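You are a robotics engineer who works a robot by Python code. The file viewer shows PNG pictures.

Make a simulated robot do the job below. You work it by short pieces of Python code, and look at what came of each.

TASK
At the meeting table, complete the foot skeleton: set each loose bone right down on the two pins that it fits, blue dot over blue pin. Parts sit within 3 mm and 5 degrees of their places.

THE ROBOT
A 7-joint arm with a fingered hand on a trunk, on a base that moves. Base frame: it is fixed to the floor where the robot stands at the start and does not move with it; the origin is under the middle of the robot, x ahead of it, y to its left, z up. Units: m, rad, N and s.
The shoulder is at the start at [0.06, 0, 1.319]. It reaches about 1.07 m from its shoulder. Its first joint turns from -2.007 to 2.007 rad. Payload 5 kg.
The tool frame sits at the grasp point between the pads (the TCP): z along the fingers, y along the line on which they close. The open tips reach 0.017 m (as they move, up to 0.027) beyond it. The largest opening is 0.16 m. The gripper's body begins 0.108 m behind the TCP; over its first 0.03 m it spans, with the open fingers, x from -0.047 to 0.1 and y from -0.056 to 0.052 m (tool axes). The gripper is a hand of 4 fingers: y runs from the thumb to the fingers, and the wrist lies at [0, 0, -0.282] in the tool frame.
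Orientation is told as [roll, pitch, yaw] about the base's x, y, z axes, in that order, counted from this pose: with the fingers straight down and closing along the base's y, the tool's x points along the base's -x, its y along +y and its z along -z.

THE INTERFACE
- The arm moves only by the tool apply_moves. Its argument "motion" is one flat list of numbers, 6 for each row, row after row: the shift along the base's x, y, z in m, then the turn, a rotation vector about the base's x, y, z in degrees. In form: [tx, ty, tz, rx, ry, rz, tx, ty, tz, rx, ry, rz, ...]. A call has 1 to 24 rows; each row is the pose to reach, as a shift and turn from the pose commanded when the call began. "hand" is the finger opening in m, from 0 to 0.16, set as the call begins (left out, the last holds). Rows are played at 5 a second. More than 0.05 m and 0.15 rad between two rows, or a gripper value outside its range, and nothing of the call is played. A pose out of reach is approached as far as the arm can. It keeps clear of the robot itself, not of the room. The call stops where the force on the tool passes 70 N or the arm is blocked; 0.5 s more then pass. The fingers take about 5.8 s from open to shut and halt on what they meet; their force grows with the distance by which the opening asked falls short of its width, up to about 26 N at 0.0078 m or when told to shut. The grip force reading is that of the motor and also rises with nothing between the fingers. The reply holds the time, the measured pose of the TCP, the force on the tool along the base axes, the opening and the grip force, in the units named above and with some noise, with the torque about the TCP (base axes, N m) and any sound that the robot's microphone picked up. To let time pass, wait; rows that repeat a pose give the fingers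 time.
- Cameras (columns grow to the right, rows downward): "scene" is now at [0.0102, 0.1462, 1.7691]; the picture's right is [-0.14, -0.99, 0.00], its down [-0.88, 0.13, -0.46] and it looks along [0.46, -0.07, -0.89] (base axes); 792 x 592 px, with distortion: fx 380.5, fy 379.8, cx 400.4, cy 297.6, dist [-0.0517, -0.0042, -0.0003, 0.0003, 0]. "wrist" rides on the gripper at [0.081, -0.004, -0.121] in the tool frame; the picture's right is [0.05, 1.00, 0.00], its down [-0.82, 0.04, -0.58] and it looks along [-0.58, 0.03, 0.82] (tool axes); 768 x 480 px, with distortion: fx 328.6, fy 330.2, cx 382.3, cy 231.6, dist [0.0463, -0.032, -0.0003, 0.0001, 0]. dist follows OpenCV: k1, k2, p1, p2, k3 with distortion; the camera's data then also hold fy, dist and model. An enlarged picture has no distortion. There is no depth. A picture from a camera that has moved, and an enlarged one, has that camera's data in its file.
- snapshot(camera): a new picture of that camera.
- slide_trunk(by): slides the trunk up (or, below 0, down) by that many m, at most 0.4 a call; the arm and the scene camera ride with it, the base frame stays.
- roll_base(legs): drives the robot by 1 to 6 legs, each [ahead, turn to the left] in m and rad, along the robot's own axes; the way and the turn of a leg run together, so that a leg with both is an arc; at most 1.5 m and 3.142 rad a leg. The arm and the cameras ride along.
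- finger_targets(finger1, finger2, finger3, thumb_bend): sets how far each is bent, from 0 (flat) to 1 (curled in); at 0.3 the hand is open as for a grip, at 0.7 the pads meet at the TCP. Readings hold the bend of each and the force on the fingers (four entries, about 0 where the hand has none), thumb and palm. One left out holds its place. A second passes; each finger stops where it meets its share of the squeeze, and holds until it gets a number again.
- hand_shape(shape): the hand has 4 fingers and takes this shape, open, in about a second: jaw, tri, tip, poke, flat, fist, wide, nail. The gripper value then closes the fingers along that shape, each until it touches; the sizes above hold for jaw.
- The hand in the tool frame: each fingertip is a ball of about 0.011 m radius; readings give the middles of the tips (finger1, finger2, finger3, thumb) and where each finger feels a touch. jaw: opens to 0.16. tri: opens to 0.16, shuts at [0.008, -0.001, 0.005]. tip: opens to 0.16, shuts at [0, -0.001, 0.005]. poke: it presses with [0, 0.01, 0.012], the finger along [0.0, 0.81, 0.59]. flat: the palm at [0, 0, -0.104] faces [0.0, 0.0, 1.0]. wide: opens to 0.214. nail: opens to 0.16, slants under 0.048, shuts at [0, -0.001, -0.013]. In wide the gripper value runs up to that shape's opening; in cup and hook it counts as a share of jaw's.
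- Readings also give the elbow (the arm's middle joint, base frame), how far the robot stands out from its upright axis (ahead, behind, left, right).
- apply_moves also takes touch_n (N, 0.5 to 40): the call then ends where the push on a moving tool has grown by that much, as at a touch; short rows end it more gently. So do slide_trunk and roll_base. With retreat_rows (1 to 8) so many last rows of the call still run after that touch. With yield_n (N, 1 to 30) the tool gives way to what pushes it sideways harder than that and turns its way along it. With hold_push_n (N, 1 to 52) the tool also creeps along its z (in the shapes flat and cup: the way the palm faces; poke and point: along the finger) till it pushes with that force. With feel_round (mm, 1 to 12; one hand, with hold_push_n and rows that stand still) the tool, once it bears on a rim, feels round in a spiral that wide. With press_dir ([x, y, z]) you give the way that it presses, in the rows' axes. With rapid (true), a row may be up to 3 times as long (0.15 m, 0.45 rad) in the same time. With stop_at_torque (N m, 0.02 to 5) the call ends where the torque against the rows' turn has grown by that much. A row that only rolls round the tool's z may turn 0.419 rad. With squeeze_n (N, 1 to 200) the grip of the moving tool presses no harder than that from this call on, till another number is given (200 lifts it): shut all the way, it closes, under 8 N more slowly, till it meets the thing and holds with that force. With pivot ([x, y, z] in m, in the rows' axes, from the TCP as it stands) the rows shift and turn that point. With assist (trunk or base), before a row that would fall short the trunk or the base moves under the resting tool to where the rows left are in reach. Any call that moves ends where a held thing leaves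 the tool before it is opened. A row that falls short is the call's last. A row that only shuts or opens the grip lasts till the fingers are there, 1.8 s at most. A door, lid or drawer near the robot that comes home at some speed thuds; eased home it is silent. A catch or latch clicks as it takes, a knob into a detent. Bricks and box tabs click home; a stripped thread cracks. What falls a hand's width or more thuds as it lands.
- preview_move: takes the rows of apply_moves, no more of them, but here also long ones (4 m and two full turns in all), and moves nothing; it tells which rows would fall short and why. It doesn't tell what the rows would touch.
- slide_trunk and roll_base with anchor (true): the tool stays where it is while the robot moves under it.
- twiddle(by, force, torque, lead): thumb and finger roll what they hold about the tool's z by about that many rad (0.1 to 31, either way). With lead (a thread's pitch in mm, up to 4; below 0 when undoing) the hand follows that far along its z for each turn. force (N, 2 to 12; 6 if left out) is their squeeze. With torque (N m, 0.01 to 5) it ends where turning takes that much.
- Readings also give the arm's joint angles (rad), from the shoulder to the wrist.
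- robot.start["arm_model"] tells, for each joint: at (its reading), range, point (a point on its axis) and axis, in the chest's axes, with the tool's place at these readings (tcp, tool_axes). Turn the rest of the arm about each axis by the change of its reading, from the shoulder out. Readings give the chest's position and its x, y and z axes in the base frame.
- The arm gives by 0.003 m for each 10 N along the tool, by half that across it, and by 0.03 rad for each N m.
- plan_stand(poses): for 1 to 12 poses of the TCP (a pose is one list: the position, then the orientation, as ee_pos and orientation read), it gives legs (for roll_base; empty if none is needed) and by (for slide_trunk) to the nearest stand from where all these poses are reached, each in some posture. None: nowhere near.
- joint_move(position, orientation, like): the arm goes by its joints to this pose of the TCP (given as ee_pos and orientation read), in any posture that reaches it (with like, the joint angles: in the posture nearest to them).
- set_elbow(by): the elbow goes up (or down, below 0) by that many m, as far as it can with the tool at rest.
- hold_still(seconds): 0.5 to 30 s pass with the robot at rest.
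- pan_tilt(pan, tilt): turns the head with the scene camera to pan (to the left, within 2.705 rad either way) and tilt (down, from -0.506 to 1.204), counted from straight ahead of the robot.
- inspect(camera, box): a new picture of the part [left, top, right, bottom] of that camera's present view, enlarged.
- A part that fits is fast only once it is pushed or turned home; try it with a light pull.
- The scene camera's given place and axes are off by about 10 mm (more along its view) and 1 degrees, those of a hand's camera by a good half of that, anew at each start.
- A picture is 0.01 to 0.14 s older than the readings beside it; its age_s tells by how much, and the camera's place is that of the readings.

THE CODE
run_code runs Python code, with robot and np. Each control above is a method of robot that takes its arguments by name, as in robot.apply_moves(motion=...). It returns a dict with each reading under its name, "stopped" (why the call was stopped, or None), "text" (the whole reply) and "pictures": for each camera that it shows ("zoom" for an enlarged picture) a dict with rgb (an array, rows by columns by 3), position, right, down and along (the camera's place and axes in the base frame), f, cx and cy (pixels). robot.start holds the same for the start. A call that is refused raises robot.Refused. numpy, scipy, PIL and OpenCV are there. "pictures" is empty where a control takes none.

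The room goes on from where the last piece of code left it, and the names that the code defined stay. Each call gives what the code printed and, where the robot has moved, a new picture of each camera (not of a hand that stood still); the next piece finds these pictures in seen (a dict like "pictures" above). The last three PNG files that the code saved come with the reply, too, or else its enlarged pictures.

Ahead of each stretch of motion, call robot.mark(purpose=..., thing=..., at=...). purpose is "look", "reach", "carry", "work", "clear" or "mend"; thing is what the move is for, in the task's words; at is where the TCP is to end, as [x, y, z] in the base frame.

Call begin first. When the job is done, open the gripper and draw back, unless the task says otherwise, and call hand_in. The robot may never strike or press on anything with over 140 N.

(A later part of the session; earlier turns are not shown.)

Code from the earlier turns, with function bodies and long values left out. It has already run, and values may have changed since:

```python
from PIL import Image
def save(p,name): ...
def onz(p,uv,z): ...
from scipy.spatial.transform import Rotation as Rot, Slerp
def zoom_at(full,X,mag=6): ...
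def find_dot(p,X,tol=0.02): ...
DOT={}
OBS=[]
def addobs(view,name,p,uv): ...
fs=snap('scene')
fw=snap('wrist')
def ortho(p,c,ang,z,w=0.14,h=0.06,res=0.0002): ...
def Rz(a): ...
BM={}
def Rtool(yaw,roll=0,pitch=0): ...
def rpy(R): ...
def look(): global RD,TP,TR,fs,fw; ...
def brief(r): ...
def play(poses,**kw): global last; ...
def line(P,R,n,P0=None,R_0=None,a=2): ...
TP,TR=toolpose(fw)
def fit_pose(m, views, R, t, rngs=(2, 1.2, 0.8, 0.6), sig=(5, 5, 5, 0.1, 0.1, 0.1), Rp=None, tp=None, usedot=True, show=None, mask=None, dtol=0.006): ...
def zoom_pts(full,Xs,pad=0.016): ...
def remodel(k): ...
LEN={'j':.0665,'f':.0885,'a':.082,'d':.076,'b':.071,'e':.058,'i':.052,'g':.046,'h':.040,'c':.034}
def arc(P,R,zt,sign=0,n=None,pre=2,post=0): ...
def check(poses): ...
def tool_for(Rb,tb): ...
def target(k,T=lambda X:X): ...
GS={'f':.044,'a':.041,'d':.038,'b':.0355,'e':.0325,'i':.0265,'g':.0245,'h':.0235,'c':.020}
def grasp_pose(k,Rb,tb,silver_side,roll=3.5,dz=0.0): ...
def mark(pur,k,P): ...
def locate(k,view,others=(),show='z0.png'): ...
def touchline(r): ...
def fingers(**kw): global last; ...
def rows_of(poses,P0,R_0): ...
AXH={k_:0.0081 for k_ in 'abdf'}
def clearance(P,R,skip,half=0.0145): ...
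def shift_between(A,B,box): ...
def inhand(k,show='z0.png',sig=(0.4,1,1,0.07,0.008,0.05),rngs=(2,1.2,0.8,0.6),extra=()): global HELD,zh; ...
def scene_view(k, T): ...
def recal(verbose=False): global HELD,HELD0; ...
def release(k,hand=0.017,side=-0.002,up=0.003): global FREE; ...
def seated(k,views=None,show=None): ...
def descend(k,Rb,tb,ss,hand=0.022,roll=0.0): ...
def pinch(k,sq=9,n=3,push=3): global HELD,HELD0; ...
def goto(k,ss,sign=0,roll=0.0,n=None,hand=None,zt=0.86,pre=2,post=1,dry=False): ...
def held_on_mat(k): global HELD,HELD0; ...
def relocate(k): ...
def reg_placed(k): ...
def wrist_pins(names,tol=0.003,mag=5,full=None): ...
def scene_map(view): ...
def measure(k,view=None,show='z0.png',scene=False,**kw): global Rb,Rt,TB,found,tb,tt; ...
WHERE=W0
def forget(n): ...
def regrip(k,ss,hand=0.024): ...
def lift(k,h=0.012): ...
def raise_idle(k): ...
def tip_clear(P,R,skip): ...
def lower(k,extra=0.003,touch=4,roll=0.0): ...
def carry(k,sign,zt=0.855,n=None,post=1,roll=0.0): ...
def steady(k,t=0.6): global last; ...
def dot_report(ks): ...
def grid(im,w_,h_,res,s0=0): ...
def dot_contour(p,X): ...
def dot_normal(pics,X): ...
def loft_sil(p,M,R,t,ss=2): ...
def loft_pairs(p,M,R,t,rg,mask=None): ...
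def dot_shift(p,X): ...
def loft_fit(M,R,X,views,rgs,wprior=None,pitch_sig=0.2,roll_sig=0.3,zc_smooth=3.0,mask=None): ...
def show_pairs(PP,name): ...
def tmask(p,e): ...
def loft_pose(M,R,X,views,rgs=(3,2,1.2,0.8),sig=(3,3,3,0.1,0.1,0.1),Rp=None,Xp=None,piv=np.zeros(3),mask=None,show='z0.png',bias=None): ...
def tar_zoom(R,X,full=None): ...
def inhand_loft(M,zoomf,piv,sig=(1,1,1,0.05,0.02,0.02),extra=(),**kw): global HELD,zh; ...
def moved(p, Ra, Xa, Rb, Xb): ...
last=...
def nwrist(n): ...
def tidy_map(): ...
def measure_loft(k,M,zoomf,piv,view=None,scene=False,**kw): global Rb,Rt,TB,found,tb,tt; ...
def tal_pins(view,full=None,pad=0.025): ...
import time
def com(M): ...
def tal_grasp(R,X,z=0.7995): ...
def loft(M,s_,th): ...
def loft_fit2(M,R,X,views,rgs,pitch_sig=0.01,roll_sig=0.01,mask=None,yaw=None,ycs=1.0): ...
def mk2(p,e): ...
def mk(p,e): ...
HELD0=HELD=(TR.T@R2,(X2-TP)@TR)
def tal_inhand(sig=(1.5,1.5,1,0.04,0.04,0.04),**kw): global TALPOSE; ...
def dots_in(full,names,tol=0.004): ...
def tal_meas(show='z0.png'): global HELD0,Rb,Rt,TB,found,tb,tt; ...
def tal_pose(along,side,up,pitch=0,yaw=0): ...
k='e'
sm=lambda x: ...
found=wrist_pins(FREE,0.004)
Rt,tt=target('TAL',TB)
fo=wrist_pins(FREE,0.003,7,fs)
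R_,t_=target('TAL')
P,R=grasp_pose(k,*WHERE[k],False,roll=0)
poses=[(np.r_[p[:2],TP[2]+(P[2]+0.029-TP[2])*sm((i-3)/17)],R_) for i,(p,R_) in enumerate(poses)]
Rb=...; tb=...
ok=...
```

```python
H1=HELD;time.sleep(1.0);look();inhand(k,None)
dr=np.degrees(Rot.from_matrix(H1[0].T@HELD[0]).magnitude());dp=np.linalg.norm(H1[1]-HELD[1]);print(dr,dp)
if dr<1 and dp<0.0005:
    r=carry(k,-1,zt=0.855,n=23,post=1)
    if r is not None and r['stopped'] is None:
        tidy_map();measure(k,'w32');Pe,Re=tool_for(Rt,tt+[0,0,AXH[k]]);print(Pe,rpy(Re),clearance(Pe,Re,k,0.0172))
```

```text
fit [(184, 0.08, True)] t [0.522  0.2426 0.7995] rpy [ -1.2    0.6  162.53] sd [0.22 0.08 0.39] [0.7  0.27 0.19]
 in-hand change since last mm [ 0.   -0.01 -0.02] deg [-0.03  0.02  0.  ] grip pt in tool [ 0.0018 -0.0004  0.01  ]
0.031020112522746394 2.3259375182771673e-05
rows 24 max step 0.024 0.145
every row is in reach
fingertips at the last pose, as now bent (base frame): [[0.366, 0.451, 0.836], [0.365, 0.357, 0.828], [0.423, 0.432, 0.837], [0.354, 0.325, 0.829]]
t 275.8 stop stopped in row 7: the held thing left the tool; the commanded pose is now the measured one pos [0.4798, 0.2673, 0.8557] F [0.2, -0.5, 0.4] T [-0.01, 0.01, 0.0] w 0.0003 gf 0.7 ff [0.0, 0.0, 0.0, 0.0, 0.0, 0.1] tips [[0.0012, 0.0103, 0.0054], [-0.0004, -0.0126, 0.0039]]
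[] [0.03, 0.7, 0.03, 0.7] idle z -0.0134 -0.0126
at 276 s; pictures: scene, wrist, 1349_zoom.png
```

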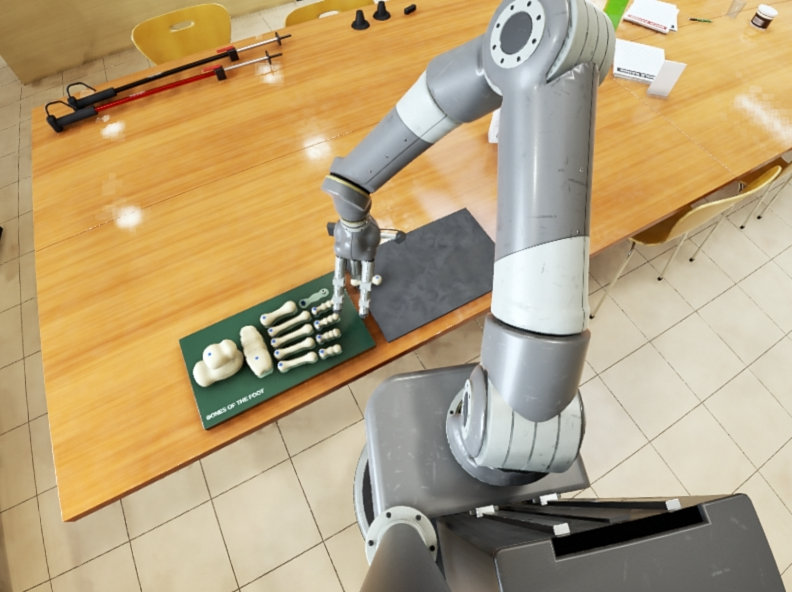

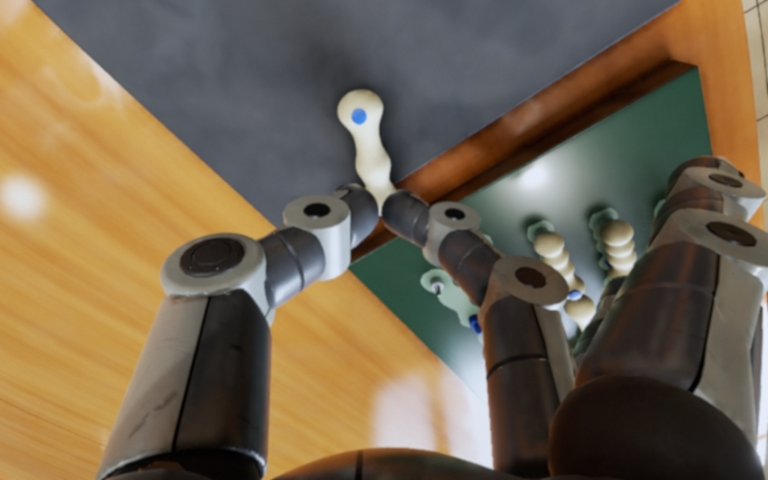

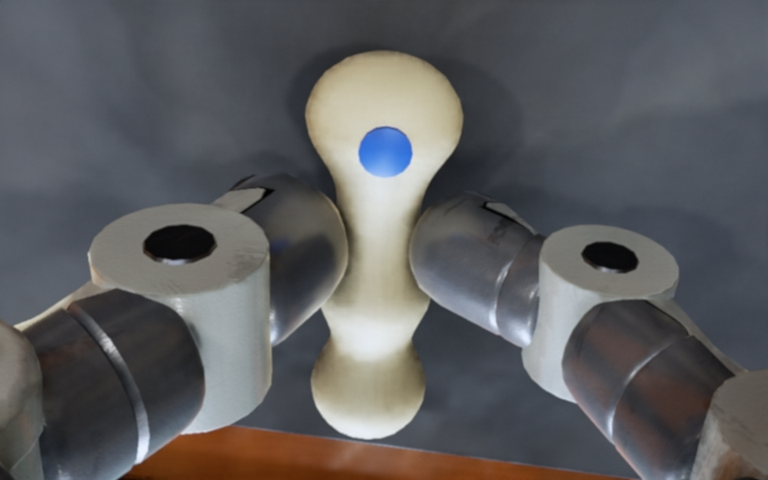

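```python
print(r['text'][-400:])
m=BM[k];Xd=onz(fw,np.array([359.,116.]),0.8014);z=zoom_at(fw,Xd,6);f=find_dot(z,Xd,0.006);print(f);Xd=onz(z,f[0],0.8014)
X2=onz(fw,np.array([373.,166.]),0.789);yaw=np.arctan2(*(X2-Xd)[1::-1]);print(Xd,np.degrees(yaw))
Rb=Rz(yaw);tb=Xd-[0,0,0.0123];z=zoom_pts(fw,[tb,tb+Rb[:,0]*LEN[k]],0.025)
Rb,tb=fit_pose(m,[z],Rb,tb,sig=(3,3,0.7,0.1,0.02,0.2),show='z0.png')
zs=zoom_pts(fs,[tb,tb+Rb[:,0]*LEN[k]],0.05);save(zs,'zs.png')
yaw=np.arctan2(Rb[1,0],Rb[0,0]);c=tb+Rb[:,0]*0.03
Image.fromarray(grid(ortho(fw,c,yaw,0.779,0.16,0.12,0.0002),0.16,0.12,0.0002,0.03)).save('b.png');print(TP,rpy(TR))
```

```text
6.283, -1.047]
trunk travel left (down, up): [-0.799, 0.191]
robot x, y, heading: [0.2468, -0.2069, 0.797]
stands out: [0.573, 0.302, 0.345, 0.345]
chest position: [0.2463, -0.2066, 1.1893]
chest axes: [[0.7004, 0.7137, 0.0], [-0.7137, 0.7004, -0.0003], [-0.0002, 0.0002, 1.0]]
head pan, tilt: [-0.145, 1.089]
stopped in row 7: the held thing left the tool; the commanded pose is now the measured one
(array([383.7151, 241.1934]), array([8.3, 8.4]))
[0.5051 0.248  0.8014] 131.10888997234812
 fit [(185, 0.05, True)] t [0.5052 0.2479 0.7894] rpy [ -0.18  -0.11 131.59] sd [0.18 0.13 0.55] [0.7  0.45 0.25]
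[0.4802 0.2684 0.8553] [  0.1184   0.1241 116.6977]
at 276 s; pictures: z0.png, zs.png, b.png
```

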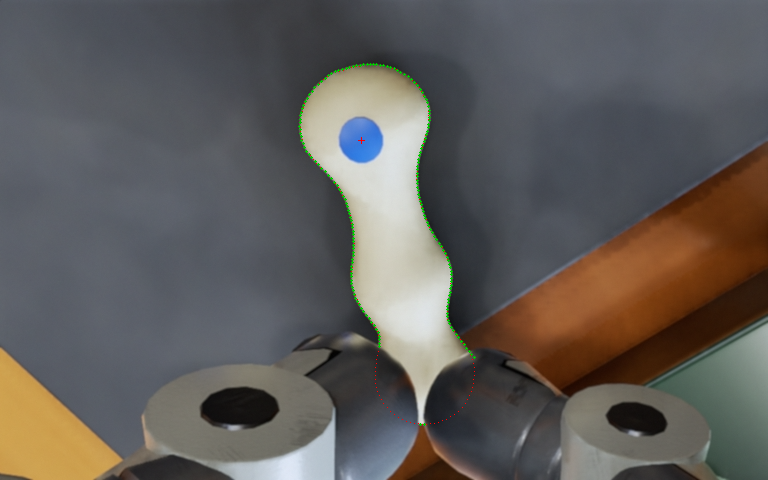

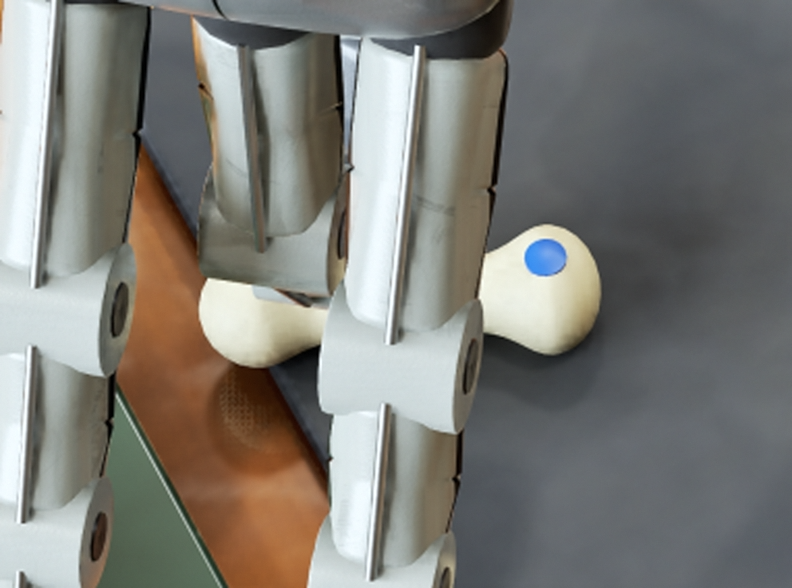

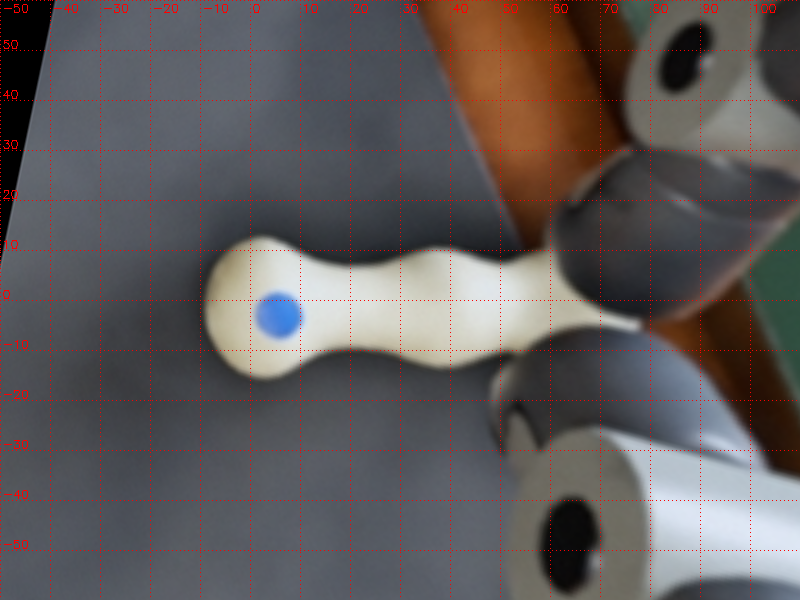

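```python
A=onz(fw,np.array([350.,268.]),0.789);B=onz(fw,np.array([697.,68.]),0.789);print(A,B);u=(B-A)/np.linalg.norm(B-A);nn=np.array([-u[1],u[0],0]);print(nn)
RbE,tbE=Rb.copy(),tb.copy();yawE=np.degrees(np.arctan2(Rb[1,0],Rb[0,0]))
for gs in (0.018,0.0335):
  for roll,pitch in ((0,0),(-3,0),(-3,-4),(-3,4)):
    R=Rtool(yawE,roll,pitch);G=tb+Rb[:,0]*gs;P=G-R@[0,-0.001,0.009];P[2]=0.779-(R@[0,-0.022,0.019])[2]
    o=[]
    for tip in ([0.03,0.125,-0.0146],[0.03,0.107,-0.001],[-0.03,0.125,-0.0146],[-0.03,0.107,-0.001]):
        Q=P+R@tip;o.append((round((Q-A)@nn*1000),round(Q[2]-0.0105,4)))
    print(gs,roll,pitch,np.round(P,4),o,'finger bottom',(P+R@[0,0.0157,0.0058])[2]-0.0105)
```

```text
[0.4567 0.3573 0.789 ] [0.3603 0.14   0.789 ]
[ 0.914  -0.4056  0.    ]
0.018 0 0 [0.4925 0.2607 0.798 ] [(47, np.float64(0.8021)), (55, np.float64(0.7885)), (-7, np.float64(0.8021)), (0, np.float64(0.7885))] finger bottom 0.7817000000000001
0.018 -3 0 [0.4921 0.2604 0.7968] [(47, np.float64(0.7944)), (55, np.float64(0.7817)), (-8, np.float64(0.7944)), (0, np.float64(0.7817))] finger bottom 0.7797088443084015
0.018 -3 -4 [0.4925 0.26   0.7968] [(48, np.float64(0.7922)), (55, np.float64(0.7796)), (-7, np.float64(0.7964)), (0, np.float64(0.7838))] finger bottom 0.7796815401270207
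0.018 -3 4 [0.4917 0.2609 0.7968] [(46, np.float64(0.7964)), (54, np.float64(0.7838)), (-9, np.float64(0.7922)), (0, np.float64(0.7796))] finger bottom 0.7796815401270207
0.0335 0 0 [0.4822 0.2723 0.798 ] [(33, np.float64(0.8021)), (41, np.float64(0.7885)), (-21, np.float64(0.8021)), (-14, np.float64(0.7885))] finger bottom 0.7817000000000001
0.0335 -3 0 [0.4818 0.272  0.7968] [(33, np.float64(0.7944)), (41, np.float64(0.7817)), (-22, np.float64(0.7944)), (-14, np.float64(0.7817))] finger bottom 0.7797088443084015
0.0335 -3 -4 [0.4822 0.2716 0.7968] [(34, np.float64(0.7922)), (41, np.float64(0.7796)), (-21, np.float64(0.7964)), (-14, np.float64(0.7838))] finger bottom 0.7796815401270207
0.0335 -3 4 [0.4814 0.2725 0.7968] [(32, np.float64(0.7964)), (40, np.float64(0.7838)), (-23, np.float64(0.7922)), (-14, np.float64(0.7796))] finger bottom 0.7796815401270207
at 276 s; pictures: none, as the robot has not moved
```

```python
m['R']=Rz(np.radians(yawE));m['t']=np.r_[tbE[:2],m['t'][2]];WHERE[k]=(m['R'],m['t']);GS[k]=0.0175
R=Rtool(yawE,-2.8,-4);G=tbE+RbE[:,0]*GS[k];P=G-R@[0,-0.0007,0.008];P[2]=0.7969
mark('mend',k,P);P1=P+[0,0,0.003];Pa=P+[0,0,0.026]
poses=line(Pa,R,7,a=0)+line(P1,R,5,Pa,R,a=0)+[(P1-[0,0,0.0011*i],R) for i in range(1,8)]
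if 'every row is in reach' in check(poses):
    r=play(poses,hand=0.024,squeeze_n=9,touch_n=3);touchline(r);held_on_mat(k);print(TP,rpy(TR))
```

```text
rows 19 max step 0.005 0.039
every row is in reach
fingertips at the last pose, as now bent (base frame): [[0.421, 0.153, 0.797], [0.486, 0.252, 0.786], [0.381, 0.198, 0.801], [0.503, 0.267, 0.789]]
t 279.4 stop stopped in row 16: the force on the tool changed by as much as was asked; the commanded pose now lies on the row's line, as far along as the tool got pos [0.4927, 0.2586, 0.7994] F [-1.0, 0.1, 1.5] T [-0.03, 0.04, -0.02] w 0.0235 gf 0.0 ff [0.1, 1.4, 0.0, 0.1, 0.0, 0.0] tips [[0.0007, 0.0221, 0.0054], [-0.0002, -0.0242, 0.0042]]
['touch: [-, [0.006, 0.0194, 0.0177], -, -]'] [0.02, 0.64, 0.01, 0.64] idle z -0.0148 -0.015
 fit [(172, 0.06, True)] t [0.5049 0.2471 0.7896] rpy [  0.17  -0.09 131.69] sd [0.32 0.12 0.45] [0.71 0.2  0.18]
grip point in tool [-0.0002 -0.0007  0.0096]
[0.493  0.2588 0.7992] [ -2.6132  -3.7994 131.4761]
at 279 s; pictures: scene, wrist, z0.png
```

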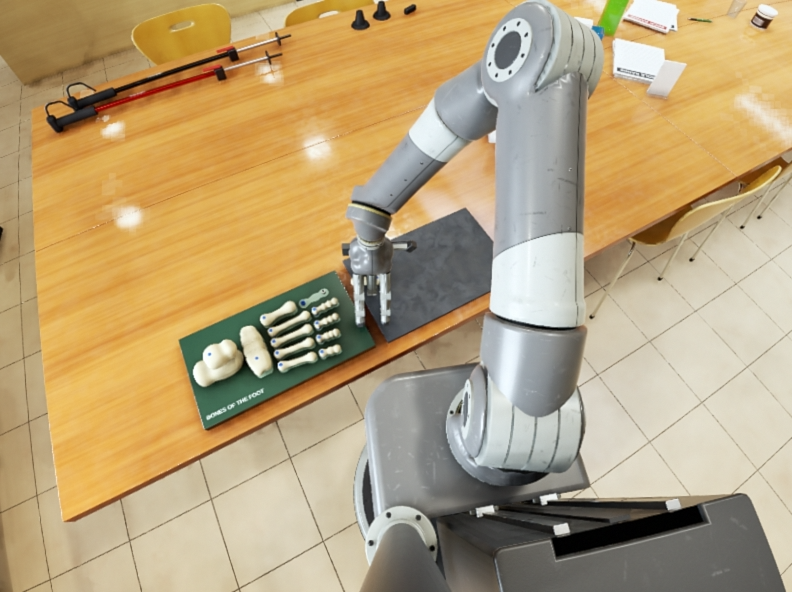

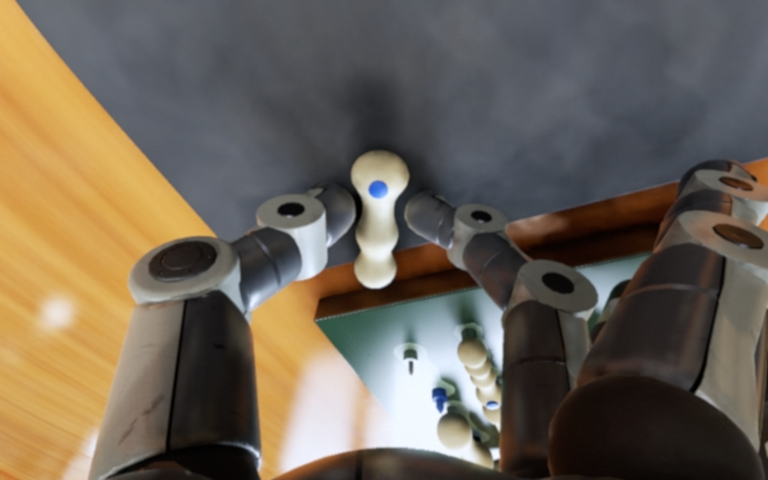

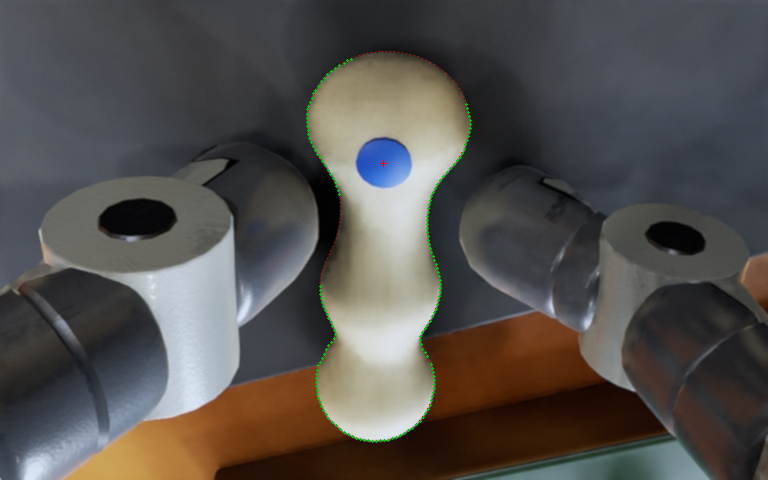

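```python
ok=pinch(k,sq=4,push=5);print(ok);A0=fw['rgb'].copy()
if ok:
    ok=lift(k,0.009);print(ok)
    print('shift at lift',shift_between(A0,fw['rgb'],(364,175,392,203)),shift_between(A0,fw['rgb'],(350,245,400,295)))
    print(steady(k,0.8));touchline(last);inhand(k)
```

```text
t 281.6 stop None pos [0.4925, 0.2587, 0.7989] F [-0.4, -0.6, 6.1] T [-0.08, 0.12, 0.03] w 0.01 gf 4.2 ff [0.0, 6.2, 1.3, 0.1, 5.5, 0.0] tips [[-0.0002, 0.0161, 0.0058], [0.0003, -0.0171, 0.004]]
['touch: [-, [0.0017, 0.0097, 0.0124], [-0.0304, 0.1109, 0.0049], [0.0003, -0.0064, 0.008]]'] [0.18, 0.67, 0.13, 0.68] idle z -0.0014 -0.004
[0.5, -0.3, 5.29]
 fit [(173, 0.07, True)] t [0.504  0.2459 0.7894] rpy [  0.13  -0.08 131.19] sd [0.3  0.12 0.43] [0.72 0.2  0.18]
grip point in tool [-0.      0.0001  0.009 ]
True
t 282.6 stop None pos [0.4922, 0.2567, 0.8056] F [-0.2, 0.4, -1.1] T [0.0, 0.03, -0.01] w 0.0091 gf 3.6 ff [0.1, 3.2, 0.0, 0.1, 3.2, 0.0] tips [[-0.0002, 0.0161, 0.0058], [0.0003, -0.0171, 0.004]]
['touch: [-, [-0.0001, 0.0084, 0.0101], -, [0.0001, -0.0068, 0.0092]]'] [0.18, 0.67, 0.15, 0.68] idle z -0.0007 -0.0021
 fit [(182, 0.1, True)] t [0.4925 0.2589 0.7951] rpy [ -3.19   1.   130.91] sd [0.26 0.09 0.38] [0.71 0.26 0.19]
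 in-hand change since last mm [ 0.13  0.34 -1.31] deg [-3.02  1.1  -0.19] grip pt in tool [-0.0001  0.0005  0.0103]
True
shift at lift [ 2.45 -0.14] [ 0.62 -3.98]
t 283.4 stop None pos [0.4925, 0.257, 0.8057] F [0.1, -1.1, -0.6] T [-0.01, 0.03, 0.03] w 0.0089 gf 4.0 ff [0.1, 3.0, 0.0, 0.1, 3.0, 0.0] tips [[-0.0002, 0.0161, 0.0058], [0.0003, -0.0171, 0.004]]
[array([-0.28,  0.2 ], dtype=float32), array([-0.08, -2.88], dtype=float32)]
False
['touch: [-, [-0.0008, 0.0085, 0.0091], -, [0.001, -0.0066, 0.0085]]'] [0.18, 0.67, 0.15, 0.68] idle z -0.0007 -0.0021
 fit [(124, 0.2, True)] t [0.4929 0.259  0.7958] rpy [ -3.37   0.64 130.87] sd [0.31 0.11 0.49] [0.76 0.39 0.26]
 in-hand change since last mm [-0.13 -0.1   0.63] deg [-0.15 -0.35 -0.08] grip pt in tool [0.     0.0004 0.0097]
at 283 s; pictures: scene, wrist, z0.png
```

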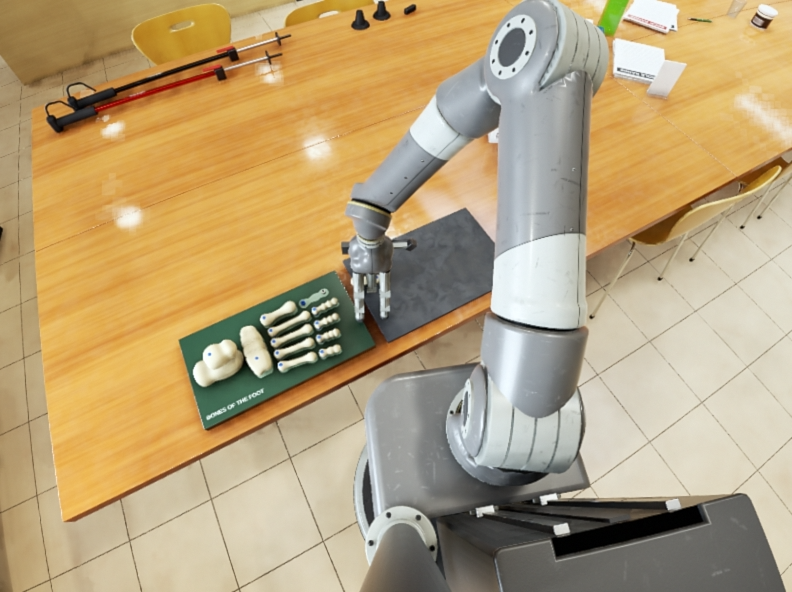

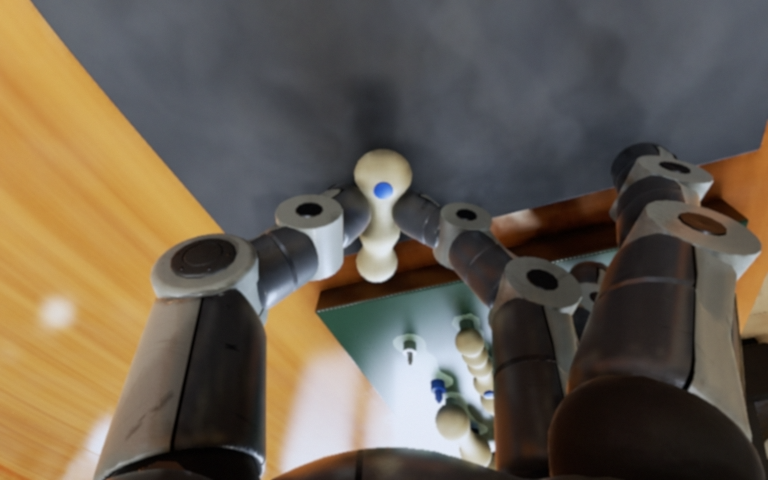

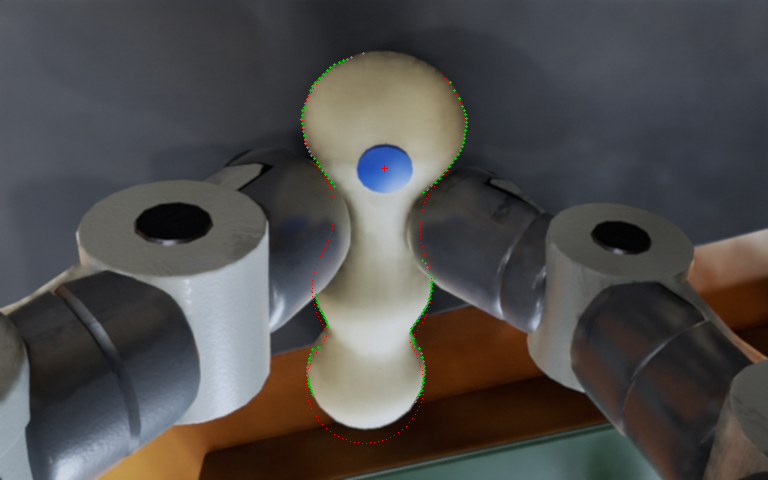

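```python
mark('mend',k,TP-[0,0,0.007])
R=Rtool(131.3,-0.5,-2)
r=play(line(TP-[0,0,0.0095],R,6,a=0),touch_n=2.5);touchline(r)
r=play([(TP+[0,0,u],TR) for u in (0,0.001,0.004,0.012,0.020,0.024)],hand=0.036,squeeze_n=4);touchline(r)
Rb,tb=relocate(k)
```

```text
t 284.9 stop stopped in row 5: the force on the tool changed by as much as was asked; the commanded pose now lies on the row's line, as far along as the tool got pos [0.4908, 0.258, 0.7996] F [-0.8, 0.8, 1.1] T [-0.02, -0.01, 0.0] w 0.0087 gf 3.9 ff [0.0, 3.6, 0.0, 0.0, 3.6, 0.0] tips [[0.0006, 0.015, 0.0063], [0.0003, -0.0171, 0.004]]
['touch: [-, [0.0, 0.0071, 0.0089], -, [0.0004, -0.0055, 0.0076]]'] [0.18, 0.68, 0.15, 0.68] idle z -0.0007 -0.0021
t 287.6 stop None pos [0.4927, 0.2568, 0.8257] F [-0.2, -0.4, -0.2] T [0.0, 0.0, 0.0] w 0.0359 gf 0.1 ff [0.0, 0.0, 0.0, 0.0, 0.0, 0.0] tips [[0.0001, 0.0288, 0.0059], [-0.0004, -0.0311, 0.0042]]
[] [0.02, 0.61, 0.01, 0.61] idle z -0.0151 -0.0151
 fit [(229, 0.06, True)] t [0.5034 0.2456 0.789 ] rpy [ -0.03  -0.02 130.9 ] sd [0.23 0.1  0.42] [0.67 0.2  0.17]
at 288 s; pictures: scene, wrist, z1.png
```

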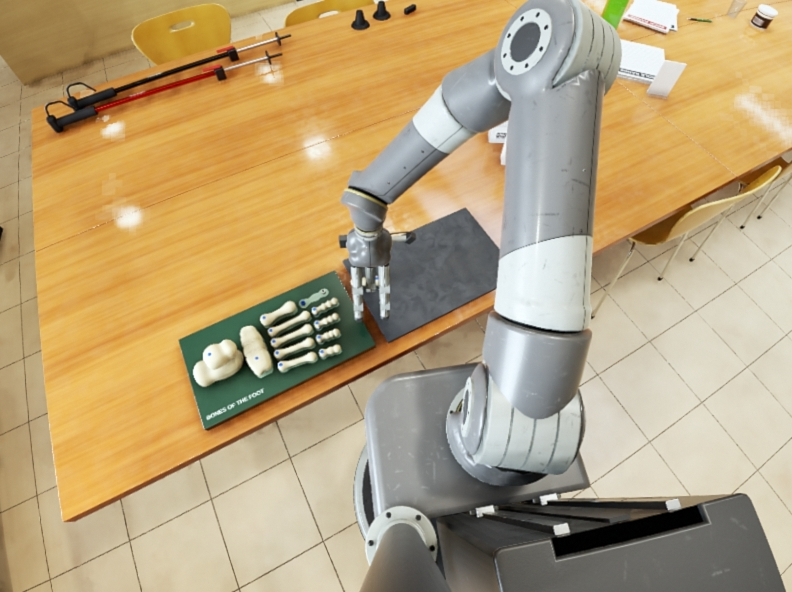

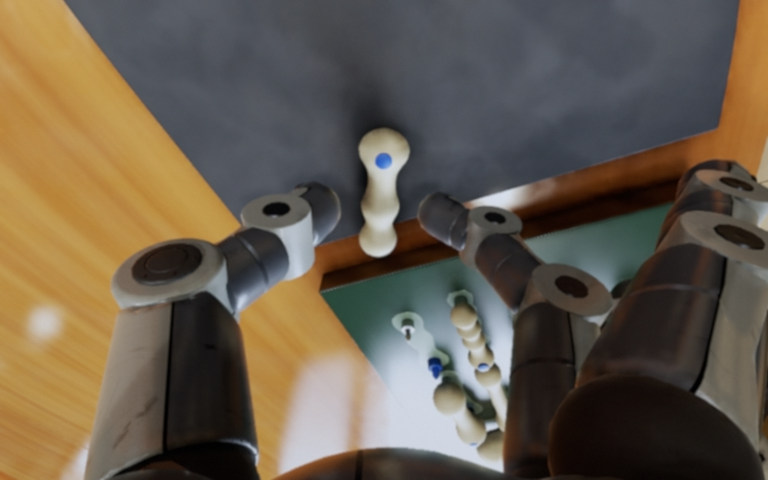

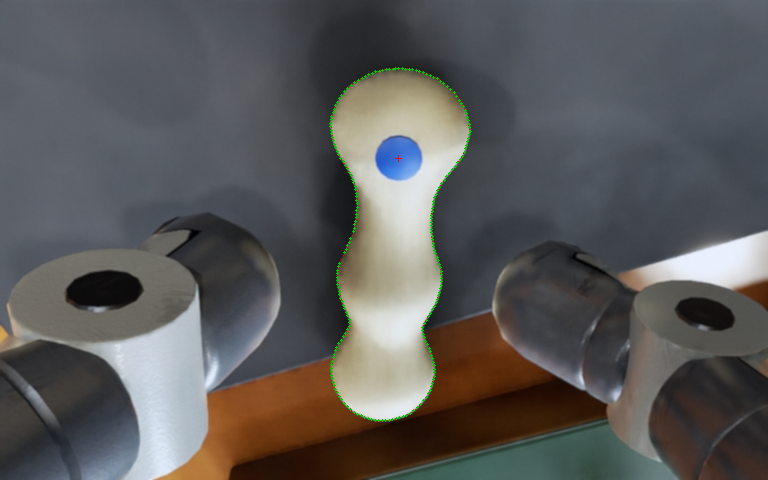

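```python
GS[k]=0.032
P,R=grasp_pose(k,Rb,tb,False,roll=0.0);P=P+R[:,1]*0.0007;mark('mend',k,P)
last=r=robot.hand_shape(shape='jaw');brief(r);look()
r=play(line(P+[0,0,0.018],R,16),hand=0.034,squeeze_n=9);touchline(r);print(r['fingertips'])
if r['gripper_width']<0.065:
    P1=P+[0,0,0.003];r=play(line(P1,R,4,a=0)+[(P1-[0,0,0.0011*i],R) for i in range(1,8)],hand=0.034,touch_n=3);touchline(r);print(r['fingertips']);held_on_mat(k)
```

```text
t 288.5 stop None pos [0.4924, 0.2567, 0.8254] F [-1.1, 0.0, -0.2] T [0.03, -0.02, 0.0] w 0.1598 gf 0.1 ff [0.1, 0.0, 0.0, 0.0, 0.0, 0.0] tips [[-0.0008, 0.0886, 0.0073], [-0.0002, -0.0875, 0.0067]]
t 292.2 stop None pos [0.4818, 0.2695, 0.8163] F [1.2, 0.3, -0.2] T [0.0, 0.02, 0.0] w 0.034 gf 0.0 ff [0.1, 0.1, 0.1, 0.0, 0.1, 0.0] tips [[0.0005, 0.0281, 0.0059], [-0.0004, -0.0301, 0.0035]]
[] [0.61, 0.61, 0.62, 0.62] idle z 0.0067 0.006
[[0.0299, 0.0279, 0.0067], [0.0005, 0.0281, 0.0059], [-0.0296, 0.0271, 0.006], [-0.0004, -0.0301, 0.0035]]
t 294.8 stop stopped in row 11: the force on the tool changed by as much as was asked; the commanded pose now lies on the row's line, as far along as the tool got pos [0.4825, 0.2669, 0.7973] F [0.4, -0.1, 1.3] T [0.02, -0.01, -0.01] w 0.034 gf 0.0 ff [0.1, 0.0, 0.1, 0.0, 1.1, 0.0] tips [[0.0005, 0.0281, 0.0059], [-0.0004, -0.0301, 0.0035]]
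['touch: [-, -, -, [-0.0067, -0.0328, 0.0193]]'] [0.61, 0.61, 0.62, 0.62] idle z 0.0067 0.006
[[0.0299, 0.0279, 0.0067], [0.0005, 0.0281, 0.0059], [-0.0296, 0.0271, 0.006], [-0.0004, -0.0301, 0.0035]]
 fit [(199, 0.06, True)] t [0.5034 0.2466 0.7896] rpy [ -0.17  -0.13 130.87] sd [0.19 0.11 0.4 ] [0.68 0.21 0.19]
grip point in tool [-0.0006 -0.0015  0.0088]
at 295 s; pictures: scene, wrist, z0.png
```

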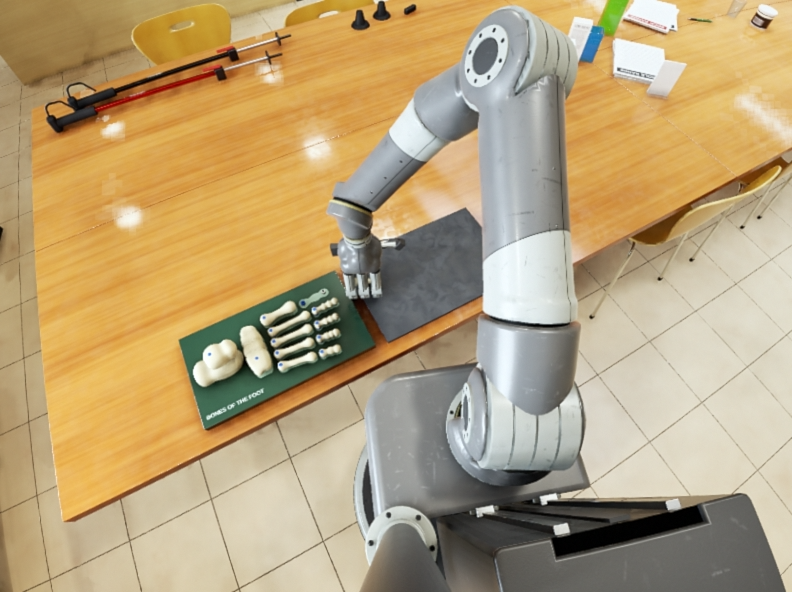

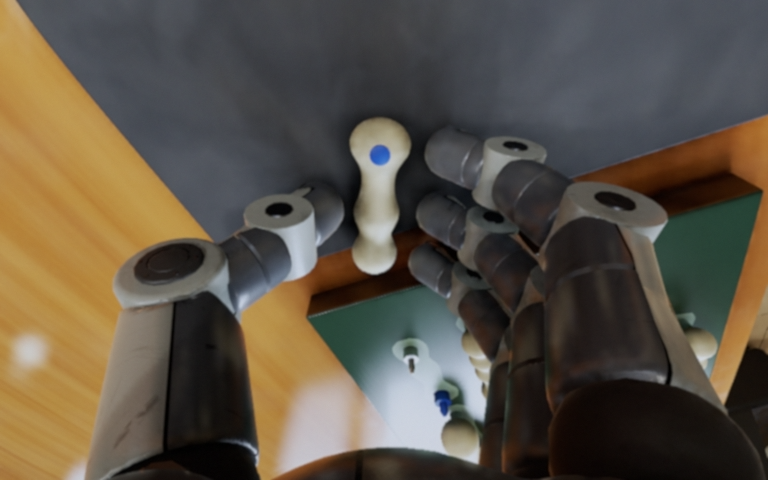

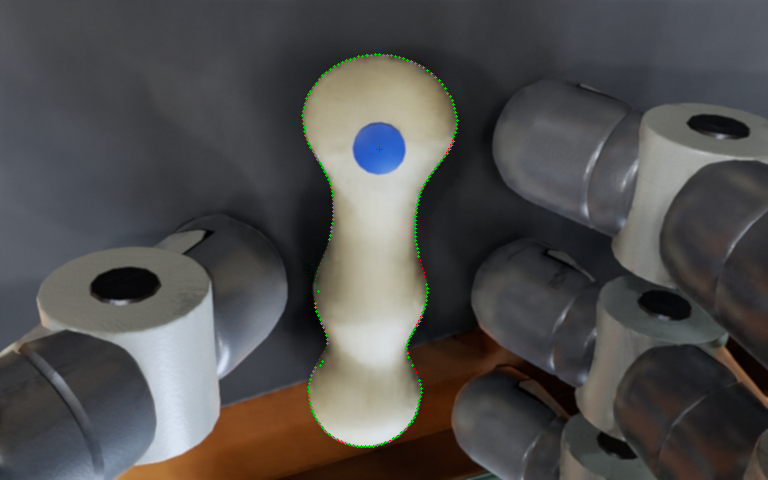

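```python
pinch(k,sq=5,push=3);A0=fw['rgb'].copy();ff=last['finger forces'];print(last['fingertips'])
if ff[4]>2.5 and min(ff[0],ff[2])>0.4:
    lift(k,0.009)
    print('shift at lift',shift_between(A0,fw['rgb'],(364,141,392,169)),shift_between(A0,fw['rgb'],(350,235,398,283)))
    print(steady(k,0.8));touchline(last);inhand(k,sig=(0.6,1,1,0.1,0.02,0.05))
```

```text
t 296.9 stop None pos [0.4828, 0.2667, 0.7976] F [-0.6, -0.4, 2.7] T [0.04, -0.06, -0.01] w 0.0129 gf 5.4 ff [2.1, 1.4, 2.2, 0.0, 7.0, 0.0] tips [[0.0003, 0.0136, 0.0067], [-0.0003, -0.021, 0.0046]]
['touch: [[0.0318, 0.0085, 0.0093], [0.0004, 0.0048, 0.0091], [-0.028, 0.0081, 0.0077], [-0.0008, -0.0152, 0.0108]]'] [0.67, 0.69, 0.67, 0.66] idle z 0.0056 0.0052
[-0.18, 0.1, 2.79]
 fit [(134, 0.05, True)] t [0.5058 0.2481 0.7895] rpy [ -0.28  -0.11 132.4 ] sd [0.19 0.13 0.41] [0.76 0.21 0.24]
grip point in tool [-0.0004 -0.0034  0.0092]
[[0.0305, 0.016, 0.0056], [0.0003, 0.0136, 0.0067], [-0.0299, 0.0161, 0.0052], [-0.0003, -0.021, 0.0046]]
t 297.9 stop None pos [0.4814, 0.2683, 0.8063] F [0.0, 0.1, -0.2] T [0.04, 0.0, 0.0] w 0.0129 gf 5.2 ff [1.6, 1.2, 1.8, 0.0, 4.7, 0.1] tips [[0.0003, 0.0136, 0.0067], [-0.0003, -0.021, 0.0046]]
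['touch: [[0.0319, 0.0084, 0.0091], [-0.0001, 0.0053, 0.0096], [-0.0273, 0.0071, 0.0094], [0.0, -0.0109, 0.0081]]'] [0.67, 0.69, 0.67, 0.66] idle z 0.0056 0.0052
 fit [(145, 0.05, True)] t [0.4838 0.2711 0.7979] rpy [ -0.77  -0.07 132.44] sd [0.2  0.1  0.38] [0.73 0.26 0.23]
 in-hand change since last mm [-0.03 -0.03 -0.12] deg [-0.6  -0.06  0.05] grip pt in tool [-0.0004 -0.0034  0.0094]
shift at lift [ 0.17 -0.2 ] [-0.01 -0.61]
t 298.7 stop None pos [0.4815, 0.2683, 0.8061] F [-0.4, 0.6, -0.3] T [0.0, -0.01, -0.01] w 0.0129 gf 5.5 ff [1.5, 1.2, 1.8, 0.1, 4.7, 0.0] tips [[0.0003, 0.0136, 0.0067], [-0.0003, -0.021, 0.0046]]
[array([-0.01, -0.  ], dtype=float32), array([-0.03, -0.  ], dtype=float32)]
True
['touch: [[0.0317, 0.0084, 0.0088], [-0.0004, 0.0049, 0.0087], [-0.0276, 0.0085, 0.0083], [0.0, -0.0114, 0.0083]]'] [0.67, 0.69, 0.67, 0.66] idle z 0.0056 0.0052
 fit [(137, 0.05, True)] t [0.4839 0.2712 0.7976] rpy [ -0.74  -0.06 132.43] sd [0.23 0.1  0.41] [0.75 0.32 0.23]
 in-hand change since last mm [ 0.    0.01 -0.02] deg [ 0.02  0.01 -0.  ] grip pt in tool [-0.0004 -0.0034  0.0094]
at 299 s; pictures: scene, wrist, z0.png
```

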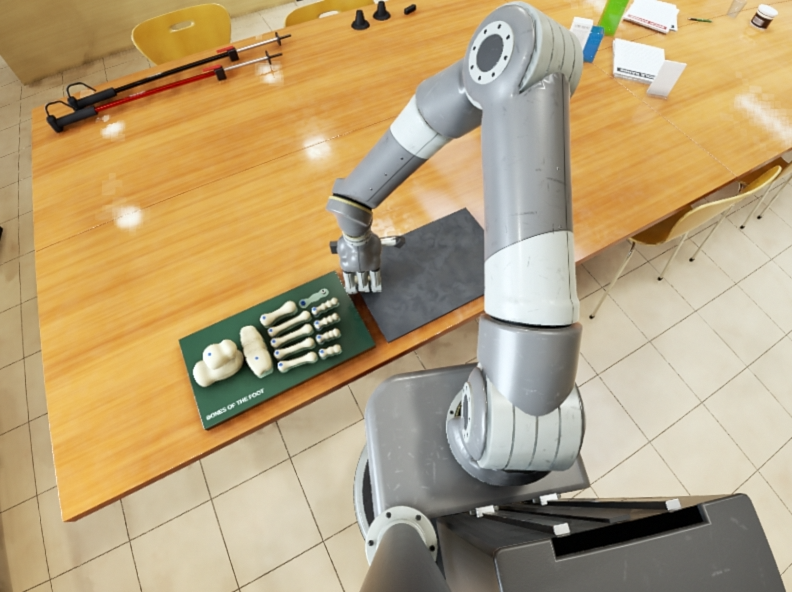

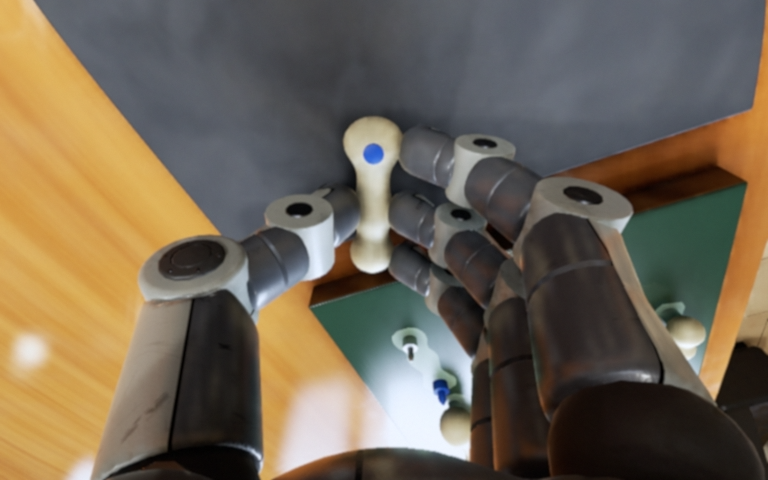

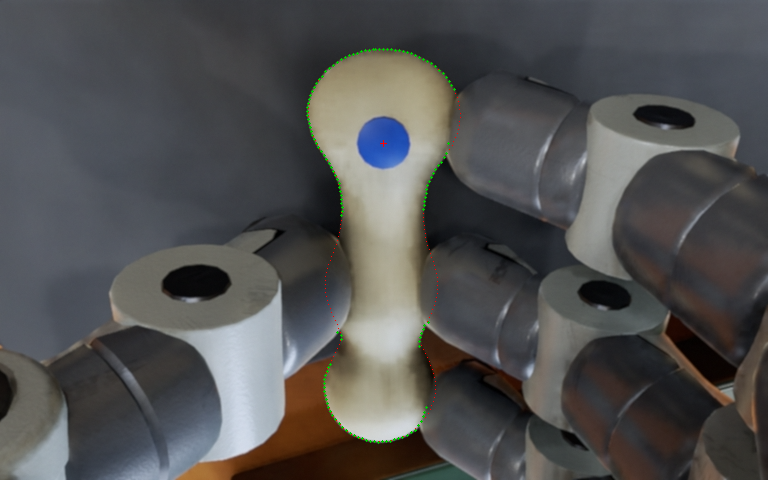

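```python
r=carry(k,-1,zt=0.85,n=22,post=1)
if r is not None and r['stopped'] is None:
    tidy_map();measure(k,'w32');Pe,Re=tool_for(Rt,tt+[0,0,AXH[k]]);print(Pe,rpy(Re),clearance(Pe,Re,k,0.020))
```

```text
rows 23 max step 0.022 0.127
every row is in reach
fingertips at the last pose, as now bent (base frame): [[0.346, 0.368, 0.827], [0.373, 0.355, 0.826], [0.402, 0.347, 0.826], [0.361, 0.323, 0.828]]
t 300.2 stop stopped in row 6: the held thing left the tool; the commanded pose is now the measured one pos [0.4531, 0.2862, 0.8495] F [-0.4, 0.2, -0.1] T [-0.04, 0.02, 0.01] w 0.0031 gf 0.0 ff [0.0, 0.0, 0.0, 0.0, 0.0, 0.0] tips [[0.0, 0.0101, 0.006], [-0.0003, -0.0143, 0.0039]]
[] [0.7, 0.7, 0.7, 0.68] idle z 0.0055 0.0062
at 300 s; pictures: scene, wrist
```

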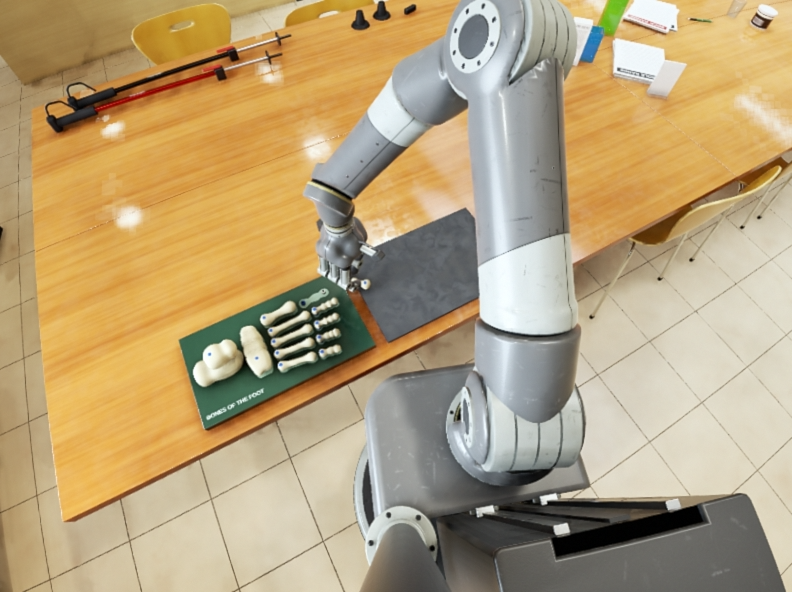

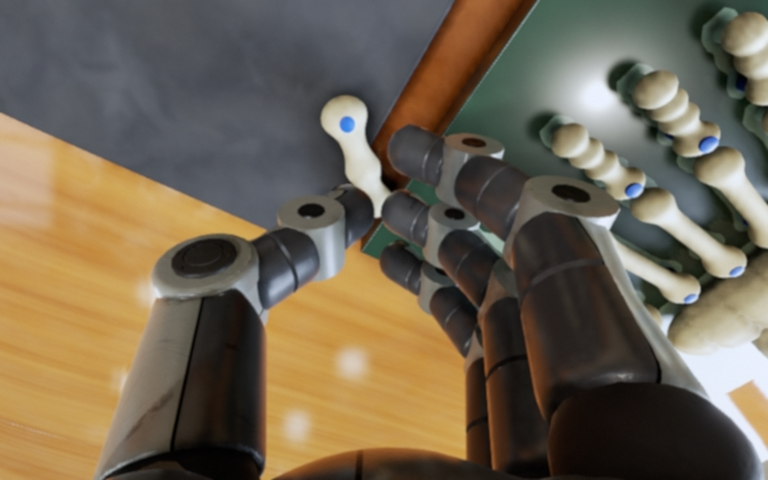

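```python
look();m=BM[k];Xd=onz(fw,np.array([347.,124.]),0.8014);z=zoom_at(fw,Xd,6);f=find_dot(z,Xd,0.006);print(f);Xd=onz(z,f[0],0.8014)
X2=onz(fw,np.array([363.,168.]),0.789);yaw=np.arctan2(*(X2-Xd)[1::-1]);print(Xd,np.degrees(yaw))
Rb=Rz(yaw);tb=Xd-[0,0,0.0123];z=zoom_pts(fw,[tb,tb+Rb[:,0]*LEN[k]],0.04)
Rb,tb=fit_pose(m,[z],Rb,tb,rngs=(3,3,2,1.2,0.8,0.6),sig=(3,3,1.5,0.1,0.1,0.2),show='z0.png')
zs=zoom_pts(fs,[tb,tb+Rb[:,0]*LEN[k]],0.05);save(zs,'zs.png')
yaw=np.arctan2(Rb[1,0],Rb[0,0]);c=tb+Rb[:,0]*0.03
Image.fromarray(grid(ortho(fw,c,yaw,0.779,0.18,0.16,0.0002),0.18,0.16,0.0002,0.03)).save('b.png');print(TP,rpy(TR))
print('board edge in bone frame',(A-tb)@Rz(yaw),(B-tb)@Rz(yaw))
```

```text
(array([385.2117, 241.6493]), array([8.1, 8.7]))
[0.4745 0.2617 0.8014] 108.61262591335958
 fit [(198, 0.08, True)] t [0.4773 0.261  0.7908] rpy [-11.43   5.59 111.97] sd [0.28 0.11 0.68] [0.69 0.41 0.24]
[0.4544 0.2874 0.8493] [ 0.1308  0.2245 92.834 ]
board edge in bone frame [ 0.097  -0.017  -0.0018] [-0.0684  0.1537 -0.0018]
at 300 s; pictures: z0.png, zs.png, b.png
```

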